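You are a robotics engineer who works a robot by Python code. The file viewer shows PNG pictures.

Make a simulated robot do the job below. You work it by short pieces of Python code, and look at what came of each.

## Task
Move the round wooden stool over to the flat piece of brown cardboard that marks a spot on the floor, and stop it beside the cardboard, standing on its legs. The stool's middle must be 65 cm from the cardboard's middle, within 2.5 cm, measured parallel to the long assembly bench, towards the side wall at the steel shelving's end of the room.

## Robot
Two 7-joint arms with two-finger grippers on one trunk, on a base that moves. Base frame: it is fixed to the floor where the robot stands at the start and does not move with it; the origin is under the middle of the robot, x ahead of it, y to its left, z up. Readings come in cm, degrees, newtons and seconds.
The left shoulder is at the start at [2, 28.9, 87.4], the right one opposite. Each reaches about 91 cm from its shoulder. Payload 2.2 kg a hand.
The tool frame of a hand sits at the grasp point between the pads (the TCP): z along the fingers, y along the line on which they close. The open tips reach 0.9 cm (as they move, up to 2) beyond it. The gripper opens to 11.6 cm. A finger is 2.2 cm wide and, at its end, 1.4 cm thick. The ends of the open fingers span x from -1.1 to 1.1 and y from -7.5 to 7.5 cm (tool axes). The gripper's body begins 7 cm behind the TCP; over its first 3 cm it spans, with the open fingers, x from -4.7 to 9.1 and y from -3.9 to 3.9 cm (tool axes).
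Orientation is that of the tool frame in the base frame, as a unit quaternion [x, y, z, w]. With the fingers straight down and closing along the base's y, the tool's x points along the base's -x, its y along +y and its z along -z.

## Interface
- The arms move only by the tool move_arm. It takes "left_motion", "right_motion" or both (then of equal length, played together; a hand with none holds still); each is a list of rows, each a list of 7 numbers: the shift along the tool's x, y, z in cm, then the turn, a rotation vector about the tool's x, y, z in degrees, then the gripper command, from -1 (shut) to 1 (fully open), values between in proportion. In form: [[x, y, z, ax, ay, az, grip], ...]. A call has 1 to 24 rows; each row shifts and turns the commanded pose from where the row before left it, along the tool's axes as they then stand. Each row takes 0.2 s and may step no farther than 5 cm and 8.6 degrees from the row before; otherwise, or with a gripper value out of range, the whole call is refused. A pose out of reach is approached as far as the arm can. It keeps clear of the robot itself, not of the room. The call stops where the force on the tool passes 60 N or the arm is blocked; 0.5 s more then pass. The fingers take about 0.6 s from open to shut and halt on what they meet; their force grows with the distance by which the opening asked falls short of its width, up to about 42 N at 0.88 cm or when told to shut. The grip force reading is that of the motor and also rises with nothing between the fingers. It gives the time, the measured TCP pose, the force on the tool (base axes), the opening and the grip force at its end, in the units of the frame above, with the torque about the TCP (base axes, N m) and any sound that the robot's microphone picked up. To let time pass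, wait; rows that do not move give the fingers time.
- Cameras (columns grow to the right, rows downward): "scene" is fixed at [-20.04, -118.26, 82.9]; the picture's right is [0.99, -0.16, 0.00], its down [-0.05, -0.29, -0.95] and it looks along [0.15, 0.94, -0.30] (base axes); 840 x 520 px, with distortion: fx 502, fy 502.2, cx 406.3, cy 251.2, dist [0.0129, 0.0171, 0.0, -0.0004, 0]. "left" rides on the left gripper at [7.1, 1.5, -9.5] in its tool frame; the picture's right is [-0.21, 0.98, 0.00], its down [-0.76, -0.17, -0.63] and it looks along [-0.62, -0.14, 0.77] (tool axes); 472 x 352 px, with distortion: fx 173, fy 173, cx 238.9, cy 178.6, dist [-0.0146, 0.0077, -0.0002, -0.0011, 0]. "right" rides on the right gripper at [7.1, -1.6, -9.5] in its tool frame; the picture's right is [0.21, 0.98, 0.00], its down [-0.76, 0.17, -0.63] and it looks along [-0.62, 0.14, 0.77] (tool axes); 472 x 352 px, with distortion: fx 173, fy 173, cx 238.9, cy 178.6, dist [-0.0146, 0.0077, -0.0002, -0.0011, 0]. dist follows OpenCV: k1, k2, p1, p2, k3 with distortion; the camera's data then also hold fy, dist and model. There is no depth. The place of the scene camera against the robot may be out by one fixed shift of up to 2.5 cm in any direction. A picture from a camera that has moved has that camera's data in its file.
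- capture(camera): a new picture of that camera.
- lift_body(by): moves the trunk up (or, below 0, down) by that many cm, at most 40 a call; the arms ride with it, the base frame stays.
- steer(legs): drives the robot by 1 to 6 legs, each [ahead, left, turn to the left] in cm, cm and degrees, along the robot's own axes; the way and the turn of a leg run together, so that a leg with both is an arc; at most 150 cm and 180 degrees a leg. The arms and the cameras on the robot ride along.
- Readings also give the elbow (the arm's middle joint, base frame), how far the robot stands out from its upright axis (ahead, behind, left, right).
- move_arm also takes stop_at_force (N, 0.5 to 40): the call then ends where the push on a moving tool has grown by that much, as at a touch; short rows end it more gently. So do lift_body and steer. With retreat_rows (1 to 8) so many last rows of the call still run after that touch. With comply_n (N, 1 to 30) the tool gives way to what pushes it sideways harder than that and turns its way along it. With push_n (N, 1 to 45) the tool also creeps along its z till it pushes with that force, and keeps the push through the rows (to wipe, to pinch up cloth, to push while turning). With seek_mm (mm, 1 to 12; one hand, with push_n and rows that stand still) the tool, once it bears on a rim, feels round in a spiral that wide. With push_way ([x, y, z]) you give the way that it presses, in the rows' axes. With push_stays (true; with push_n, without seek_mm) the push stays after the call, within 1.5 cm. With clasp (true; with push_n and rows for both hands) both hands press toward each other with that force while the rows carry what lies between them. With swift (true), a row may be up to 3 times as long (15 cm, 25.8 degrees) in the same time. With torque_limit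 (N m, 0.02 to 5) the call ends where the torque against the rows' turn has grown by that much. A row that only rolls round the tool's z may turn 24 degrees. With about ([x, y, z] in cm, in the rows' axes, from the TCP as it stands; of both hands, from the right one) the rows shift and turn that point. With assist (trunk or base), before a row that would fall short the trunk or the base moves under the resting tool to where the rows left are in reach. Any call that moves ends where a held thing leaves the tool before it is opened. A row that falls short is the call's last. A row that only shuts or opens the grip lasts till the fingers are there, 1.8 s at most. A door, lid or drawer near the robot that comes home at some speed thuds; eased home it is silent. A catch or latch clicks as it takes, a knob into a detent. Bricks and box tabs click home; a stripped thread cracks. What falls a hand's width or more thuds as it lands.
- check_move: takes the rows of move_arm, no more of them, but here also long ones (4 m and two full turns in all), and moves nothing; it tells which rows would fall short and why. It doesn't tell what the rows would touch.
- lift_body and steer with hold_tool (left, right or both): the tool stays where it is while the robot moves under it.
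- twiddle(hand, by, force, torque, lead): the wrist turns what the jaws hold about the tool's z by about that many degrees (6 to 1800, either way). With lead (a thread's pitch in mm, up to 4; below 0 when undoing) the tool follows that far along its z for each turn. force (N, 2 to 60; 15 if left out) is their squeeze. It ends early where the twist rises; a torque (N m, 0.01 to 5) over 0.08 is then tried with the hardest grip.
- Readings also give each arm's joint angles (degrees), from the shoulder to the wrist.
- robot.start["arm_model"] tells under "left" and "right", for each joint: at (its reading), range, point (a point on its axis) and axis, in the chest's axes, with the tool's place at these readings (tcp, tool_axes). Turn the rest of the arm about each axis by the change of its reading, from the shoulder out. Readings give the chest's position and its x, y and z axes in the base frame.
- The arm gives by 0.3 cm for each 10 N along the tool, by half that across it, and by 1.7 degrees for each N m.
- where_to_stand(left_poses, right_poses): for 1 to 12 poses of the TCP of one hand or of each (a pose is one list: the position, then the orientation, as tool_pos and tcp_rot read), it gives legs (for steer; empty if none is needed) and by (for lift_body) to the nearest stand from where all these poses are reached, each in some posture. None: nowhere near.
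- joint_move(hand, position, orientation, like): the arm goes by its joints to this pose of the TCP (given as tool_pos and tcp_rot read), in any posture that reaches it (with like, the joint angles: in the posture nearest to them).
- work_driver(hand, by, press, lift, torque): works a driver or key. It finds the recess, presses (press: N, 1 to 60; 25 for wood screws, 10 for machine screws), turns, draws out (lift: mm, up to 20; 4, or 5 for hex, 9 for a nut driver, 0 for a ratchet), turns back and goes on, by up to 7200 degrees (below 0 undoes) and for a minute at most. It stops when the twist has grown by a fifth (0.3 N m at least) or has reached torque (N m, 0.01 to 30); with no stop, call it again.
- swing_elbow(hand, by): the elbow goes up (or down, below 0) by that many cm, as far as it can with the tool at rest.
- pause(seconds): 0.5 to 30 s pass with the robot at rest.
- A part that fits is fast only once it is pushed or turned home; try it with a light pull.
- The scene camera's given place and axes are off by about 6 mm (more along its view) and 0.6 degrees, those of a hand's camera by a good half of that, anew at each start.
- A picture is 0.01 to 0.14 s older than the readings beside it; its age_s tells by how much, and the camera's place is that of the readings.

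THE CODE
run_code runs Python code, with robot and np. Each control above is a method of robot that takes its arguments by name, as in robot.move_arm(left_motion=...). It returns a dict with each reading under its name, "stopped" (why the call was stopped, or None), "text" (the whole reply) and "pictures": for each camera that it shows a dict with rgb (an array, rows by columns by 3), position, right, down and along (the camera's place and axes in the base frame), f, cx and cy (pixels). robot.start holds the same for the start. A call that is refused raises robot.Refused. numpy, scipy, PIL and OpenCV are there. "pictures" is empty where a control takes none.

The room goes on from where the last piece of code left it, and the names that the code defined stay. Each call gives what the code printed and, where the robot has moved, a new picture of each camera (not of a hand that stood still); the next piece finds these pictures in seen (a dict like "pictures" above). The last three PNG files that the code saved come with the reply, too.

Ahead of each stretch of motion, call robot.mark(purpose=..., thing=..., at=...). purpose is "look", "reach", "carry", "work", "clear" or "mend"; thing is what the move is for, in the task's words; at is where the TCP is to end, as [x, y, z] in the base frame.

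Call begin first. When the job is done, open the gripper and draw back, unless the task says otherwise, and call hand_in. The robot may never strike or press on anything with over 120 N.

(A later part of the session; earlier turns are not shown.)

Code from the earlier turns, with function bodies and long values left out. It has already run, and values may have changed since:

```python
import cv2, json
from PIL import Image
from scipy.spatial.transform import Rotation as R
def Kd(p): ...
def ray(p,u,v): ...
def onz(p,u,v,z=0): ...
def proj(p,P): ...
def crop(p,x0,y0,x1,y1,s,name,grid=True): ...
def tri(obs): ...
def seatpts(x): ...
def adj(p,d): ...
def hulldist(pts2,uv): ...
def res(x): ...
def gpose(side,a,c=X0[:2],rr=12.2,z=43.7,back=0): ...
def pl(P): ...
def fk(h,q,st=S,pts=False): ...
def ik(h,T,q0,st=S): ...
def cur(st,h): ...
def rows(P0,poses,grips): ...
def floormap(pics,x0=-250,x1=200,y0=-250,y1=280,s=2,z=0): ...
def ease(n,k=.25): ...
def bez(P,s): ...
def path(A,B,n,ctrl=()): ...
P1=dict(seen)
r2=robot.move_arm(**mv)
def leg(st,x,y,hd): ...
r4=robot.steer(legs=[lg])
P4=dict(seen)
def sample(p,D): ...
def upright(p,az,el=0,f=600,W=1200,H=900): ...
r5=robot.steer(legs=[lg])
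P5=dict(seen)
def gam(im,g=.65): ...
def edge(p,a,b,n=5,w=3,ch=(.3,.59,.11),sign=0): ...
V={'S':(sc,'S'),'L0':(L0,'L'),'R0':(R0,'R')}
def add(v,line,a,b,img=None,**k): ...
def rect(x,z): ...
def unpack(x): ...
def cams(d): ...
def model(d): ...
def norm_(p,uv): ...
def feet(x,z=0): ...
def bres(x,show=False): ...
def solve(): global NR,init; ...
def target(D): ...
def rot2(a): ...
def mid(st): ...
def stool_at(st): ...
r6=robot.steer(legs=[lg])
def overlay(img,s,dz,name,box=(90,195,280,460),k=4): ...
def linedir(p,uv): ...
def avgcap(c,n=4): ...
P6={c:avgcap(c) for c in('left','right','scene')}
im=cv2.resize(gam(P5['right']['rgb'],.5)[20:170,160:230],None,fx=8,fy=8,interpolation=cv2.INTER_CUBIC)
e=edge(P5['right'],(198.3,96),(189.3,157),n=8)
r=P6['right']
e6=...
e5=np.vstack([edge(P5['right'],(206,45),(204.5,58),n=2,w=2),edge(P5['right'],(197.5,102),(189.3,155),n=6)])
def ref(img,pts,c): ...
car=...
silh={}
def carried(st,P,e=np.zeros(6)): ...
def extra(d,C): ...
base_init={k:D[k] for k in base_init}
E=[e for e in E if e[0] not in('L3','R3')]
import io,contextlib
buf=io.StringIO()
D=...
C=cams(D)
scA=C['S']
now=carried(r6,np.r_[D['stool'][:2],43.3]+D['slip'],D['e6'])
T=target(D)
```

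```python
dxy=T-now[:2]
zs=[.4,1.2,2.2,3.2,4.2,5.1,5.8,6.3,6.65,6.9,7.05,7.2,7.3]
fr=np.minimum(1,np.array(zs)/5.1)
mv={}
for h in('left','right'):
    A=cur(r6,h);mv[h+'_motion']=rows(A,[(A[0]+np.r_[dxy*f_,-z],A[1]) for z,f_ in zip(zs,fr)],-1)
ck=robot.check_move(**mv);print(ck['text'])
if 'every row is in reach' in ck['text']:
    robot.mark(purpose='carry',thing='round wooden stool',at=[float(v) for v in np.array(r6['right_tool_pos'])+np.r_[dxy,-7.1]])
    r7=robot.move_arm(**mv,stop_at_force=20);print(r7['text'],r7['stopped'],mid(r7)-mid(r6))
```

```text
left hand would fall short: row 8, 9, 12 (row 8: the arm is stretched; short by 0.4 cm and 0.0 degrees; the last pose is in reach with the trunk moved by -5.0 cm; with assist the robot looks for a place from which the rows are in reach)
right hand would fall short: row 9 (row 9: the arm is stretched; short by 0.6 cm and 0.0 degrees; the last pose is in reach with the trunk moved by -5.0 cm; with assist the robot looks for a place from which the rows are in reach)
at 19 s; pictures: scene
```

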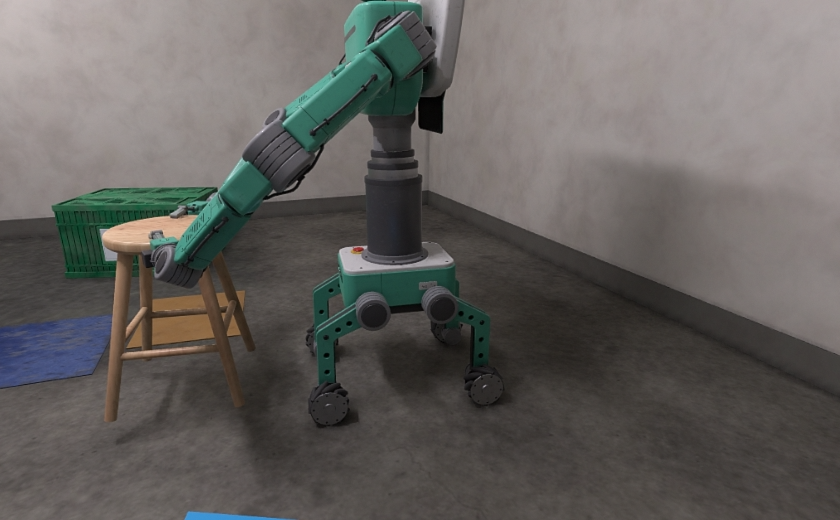

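```python
mv={}
for h in('left','right'):
    A=cur(r6,h);mv[h+'_motion']=rows(A,[(A[0]+np.r_[dxy,-.8]*f_,A[1]) for f_ in(.25,.75,1)],-1)
robot.mark(purpose='carry',thing='round wooden stool',at=[float(v) for v in np.array(r6['right_tool_pos'])+np.r_[dxy,-7.1]])
r7=robot.move_arm(**mv);print(r7['stopped'],mid(r7)-mid(r6))
by=float(43.15-mid(r7)[2]);print(by)
r8=robot.lift_body(by=by,stop_at_force=20);print(r8['text'],r8['stopped'],mid(r8)-mid(r6),dxy)
```

```text
None [-0.42 -1.32 -0.59]
-6.585000000000001
time: 25.0
left_tool_pos: [-59.18, 5.18, 43.31]
left_tcp_rot: [0.689, 0.168, -0.165, -0.685]
left_contact_force: [-1.4, 2.2, -4.2]
left_wrist_torque: [0.03, -0.02, 0.33]
left_finger_gap: 3.02
left_finger_force: 41.9
left_joint angles: [53.3, 26.6, 77.2, 47.4, 34.3, -54.4, -57.4]
left_elbow: [-26.34, -20.8, 67.34]
right_tool_pos: [-59.86, 29.0, 43.55]
right_tcp_rot: [0.697, -0.139, -0.14, 0.689]
right_contact_force: [-0.4, 3.7, -11.8]
right_wrist_torque: [0.28, -0.1, -0.23]
right_finger_gap: 3.03
right_finger_force: 41.9
right_joint angles: [56.3, 21.3, 70.4, 49.6, 44.9, -50.2, -64.1]
right_elbow: [-30.99, 60.76, 67.94]
trunk travel left (down, up): [-2.2, 46.8]
robot x, y, heading: [1.07, 22.56, -177.9]
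stands out: [62.7, 30.9, 49.7, 47.2]
chest position: [0.46, 22.55, 87.99]
chest axes: [[-0.9993, -0.0365, -0.0068], [0.0365, -0.9993, 0.0002], [-0.0068, -0.0001, 1.0]] None [-0.36 -1.05 -6.9 ] [-0.44 -1.21]
at 25 s; pictures: scene, right, left
```

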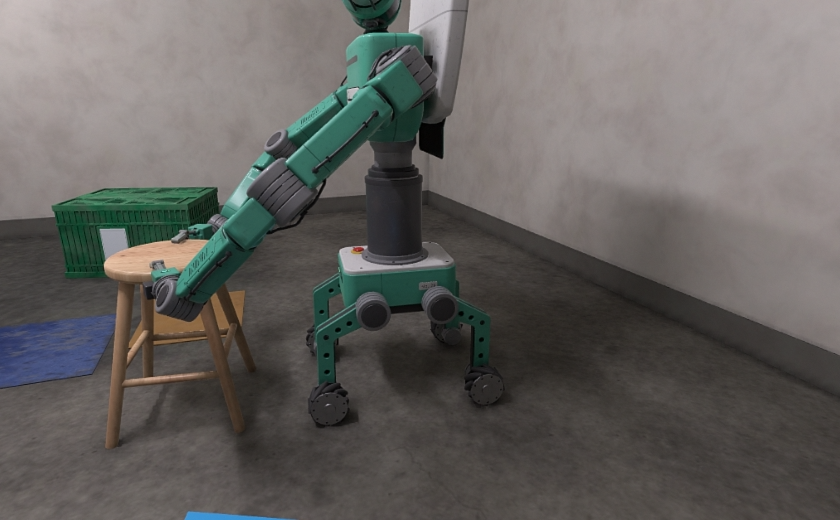

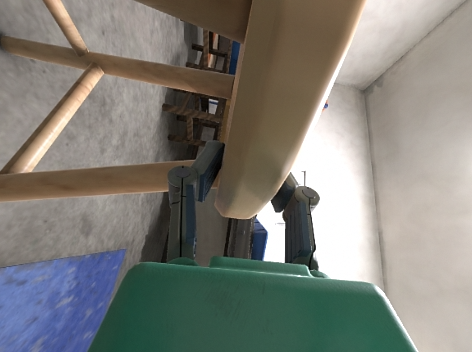

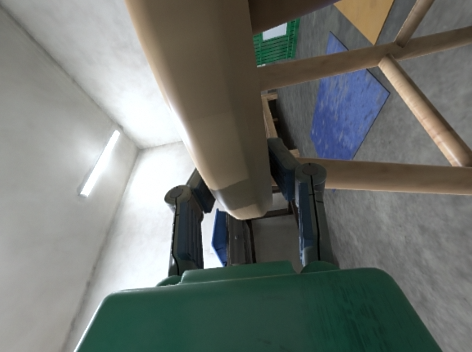

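```python
P8=dict(seen)
s=D['stool'].copy();s[:2]=T;s[6]+=182.2
overlay(P8['scene']['rgb'],s,0,'a.png',box=(90,220,275,460),k=5)
def report(xy):
    a=np.radians(D['room'][0]);d=np.array(xy[:2])-D['card'][:2];print('along',d@[np.sin(a),-np.cos(a)],'across',d@[np.cos(a),np.sin(a)])
report(carried(r8,np.r_[D['stool'][:2],43.3]+D['slip']))
```

```text
along 64.85009345610635 across 0.07415970693794367
at 25 s; pictures: a.png
```

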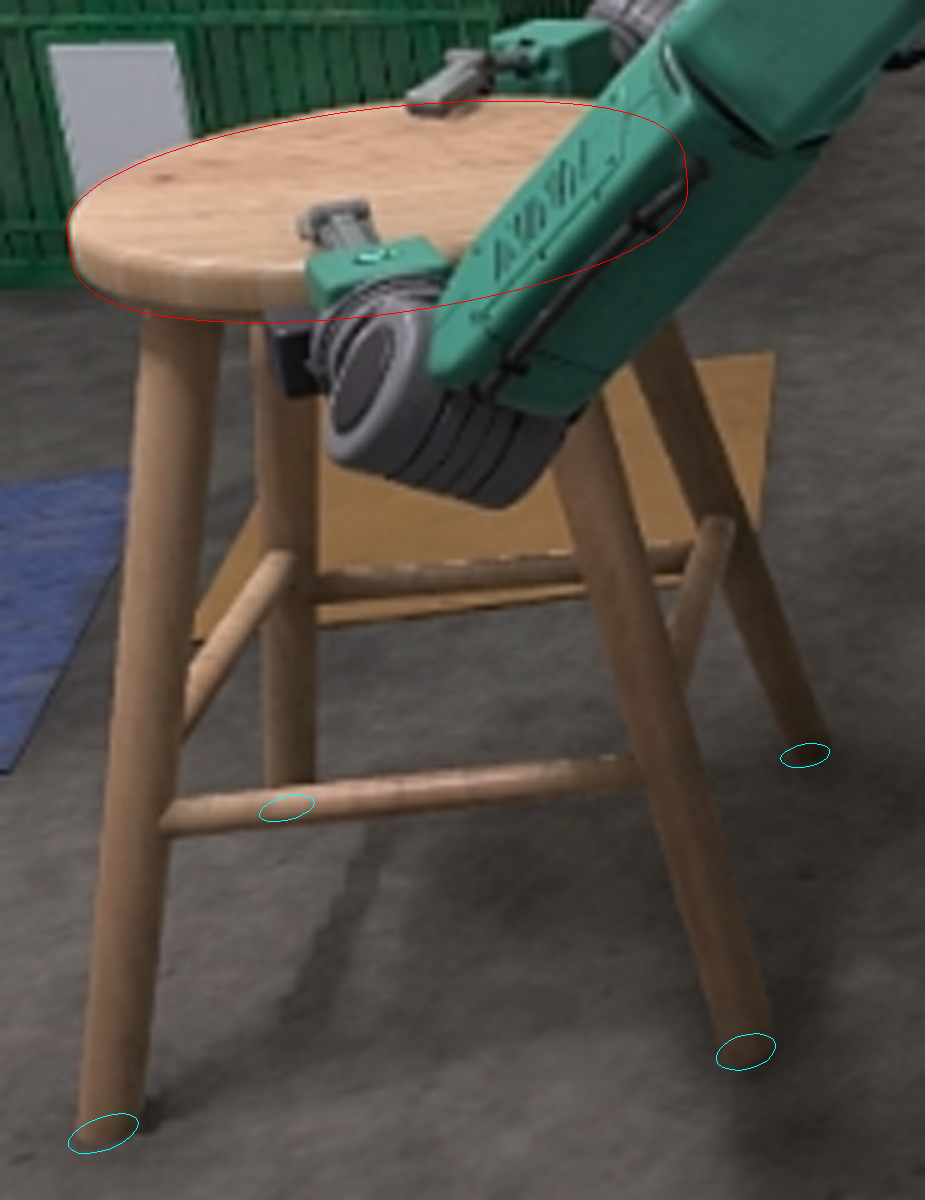

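```python
mv={}
for h,dz in(('left',-.1),('right',-.3)):
    A=cur(r8,h);B=(A[0]+[0,0,dz],A[1]);Z=A[1].apply([0,0,1]);End=(B[0]-16*Z+[4,0,4],A[1])
    mv[h+'_motion']=rows(A,[B,B]+path(B,End,8,[B[0]-12*Z]),[-1,.6]+[.7,.8,.9]+[1]*5)
ck=robot.check_move(**mv);print(ck['text'])
if 'every row is in reach' in ck['text']:
    robot.mark(purpose='clear',thing='round wooden stool',at=[float(v) for v in End[0]])
    r9=robot.move_arm(**mv);print(r9['text'],r9['stopped'])
```

```text
every row is in reach
time: 28.7
left_tool_pos: [-47.65, -9.21, 46.91]
left_tcp_rot: [-0.687, -0.167, 0.167, 0.688]
left_contact_force: [1.0, 0.3, -0.5]
left_wrist_torque: [-0.02, 0.02, 0.03]
left_finger_gap: 11.46
left_finger_force: 0.1
left_joint angles: [52.7, 53.9, 74.9, 73.8, 33.0, -57.7, -63.2]
left_elbow: [-17.56, -34.63, 72.98]
right_tool_pos: [-49.58, 43.36, 47.07]
right_tcp_rot: [0.698, -0.138, -0.141, 0.689]
right_contact_force: [0.0, -0.3, -0.2]
right_wrist_torque: [-0.03, -0.01, 0.03]
right_finger_gap: 11.44
right_finger_force: 0.1
right_joint angles: [57.4, 49.4, 68.1, 80.0, 42.5, -51.0, -72.3]
right_elbow: [-24.16, 76.06, 73.19]
left joints allow a turn about the tool's z of: [140.0, -250.0]
right joints allow a turn about the tool's z of: [250.0, -150.0]
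trunk travel left (down, up): [-2.2, 46.8]
robot x, y, heading: [1.08, 22.56, -177.9]
stands out: [51.2, 31.0, 63.8, 62.3]
chest position: [0.75, 22.39, 87.99]
chest axes: [[-0.9993, -0.0367, -0.0037], [0.0367, -0.9993, -0.0004], [-0.0037, -0.0006, 1.0]] None
at 29 s; pictures: scene, right, left
```

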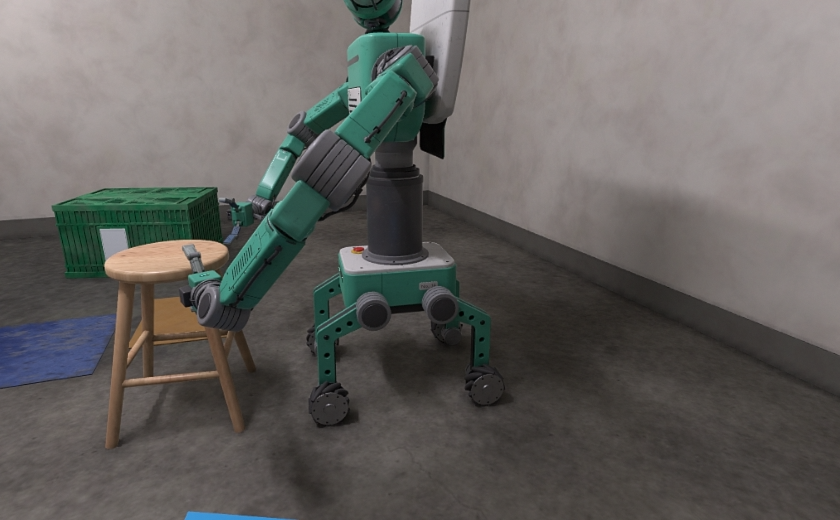

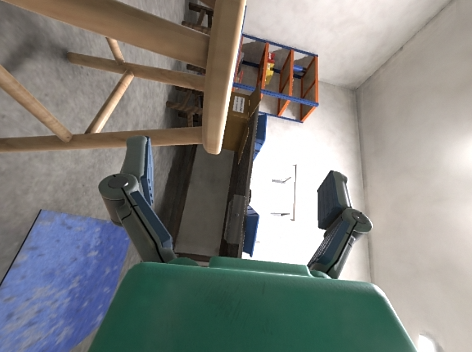

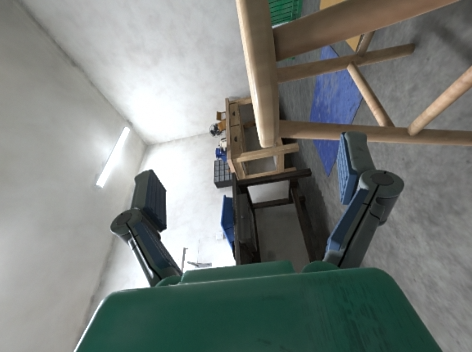

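```python
P9=dict(seen)
overlay(P9['scene']['rgb'],s,0,'a.png',box=(90,220,275,460),k=5)
Image.fromarray(gam(upright(P9['right'],215,5,600,1200,800))).save('b.png')
f0,f1,f3=[onz(scA,*uv) for uv in((239,429.5),(251,370),(111.5,445.5))];print(f0,f1,f3);report((f1+f3)/2)
```

```text
[-43.81   2.11   0.  ] [-44.56  32.94   0.  ] [-74.29   1.37   0.  ]
along 64.8040887380503 across 0.23386184764536427
at 29 s; pictures: a.png, b.png
```

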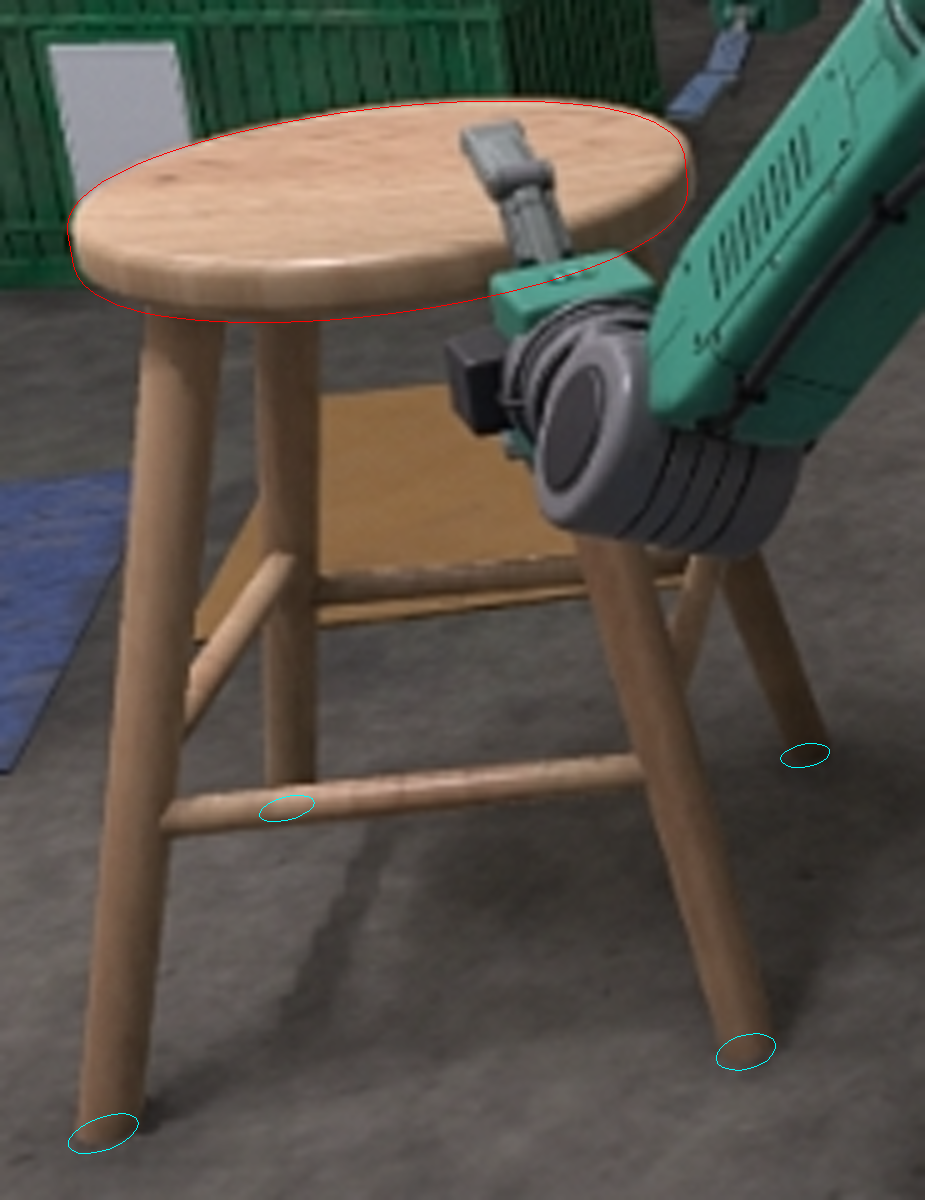

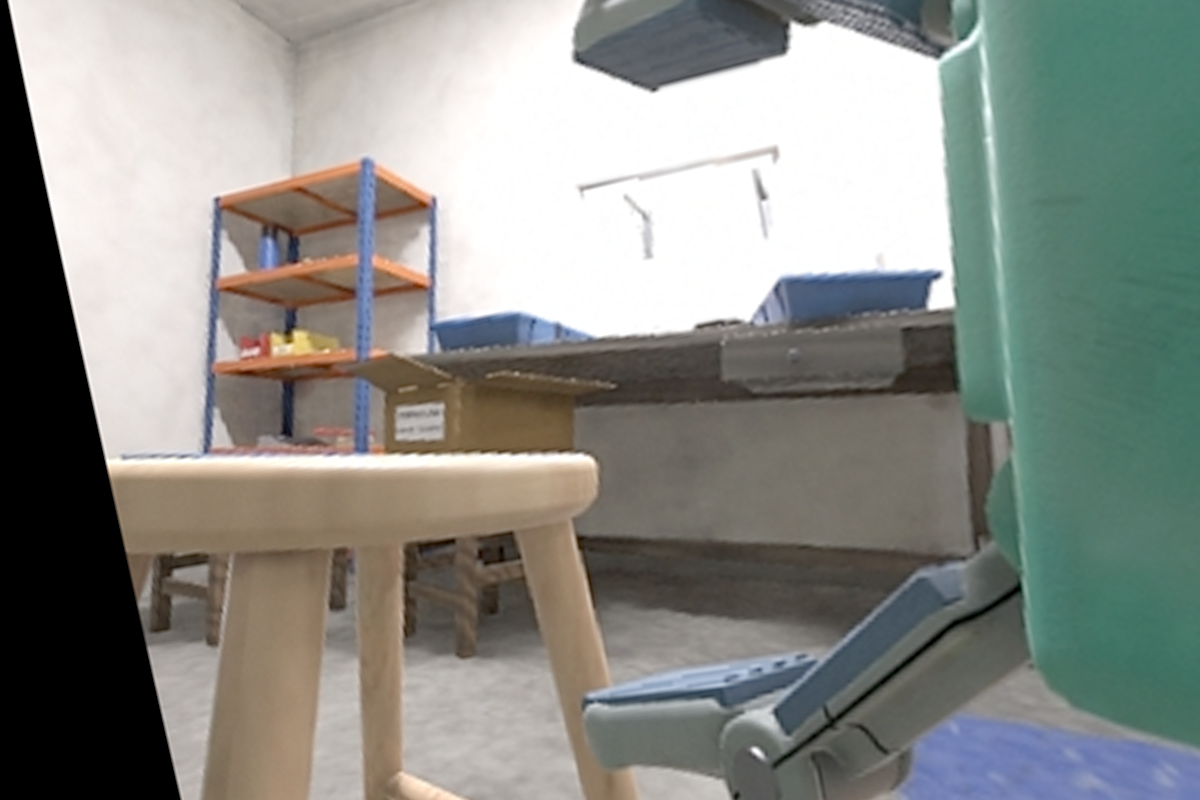

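Request:
hand_in()

```text
Handed in.
```

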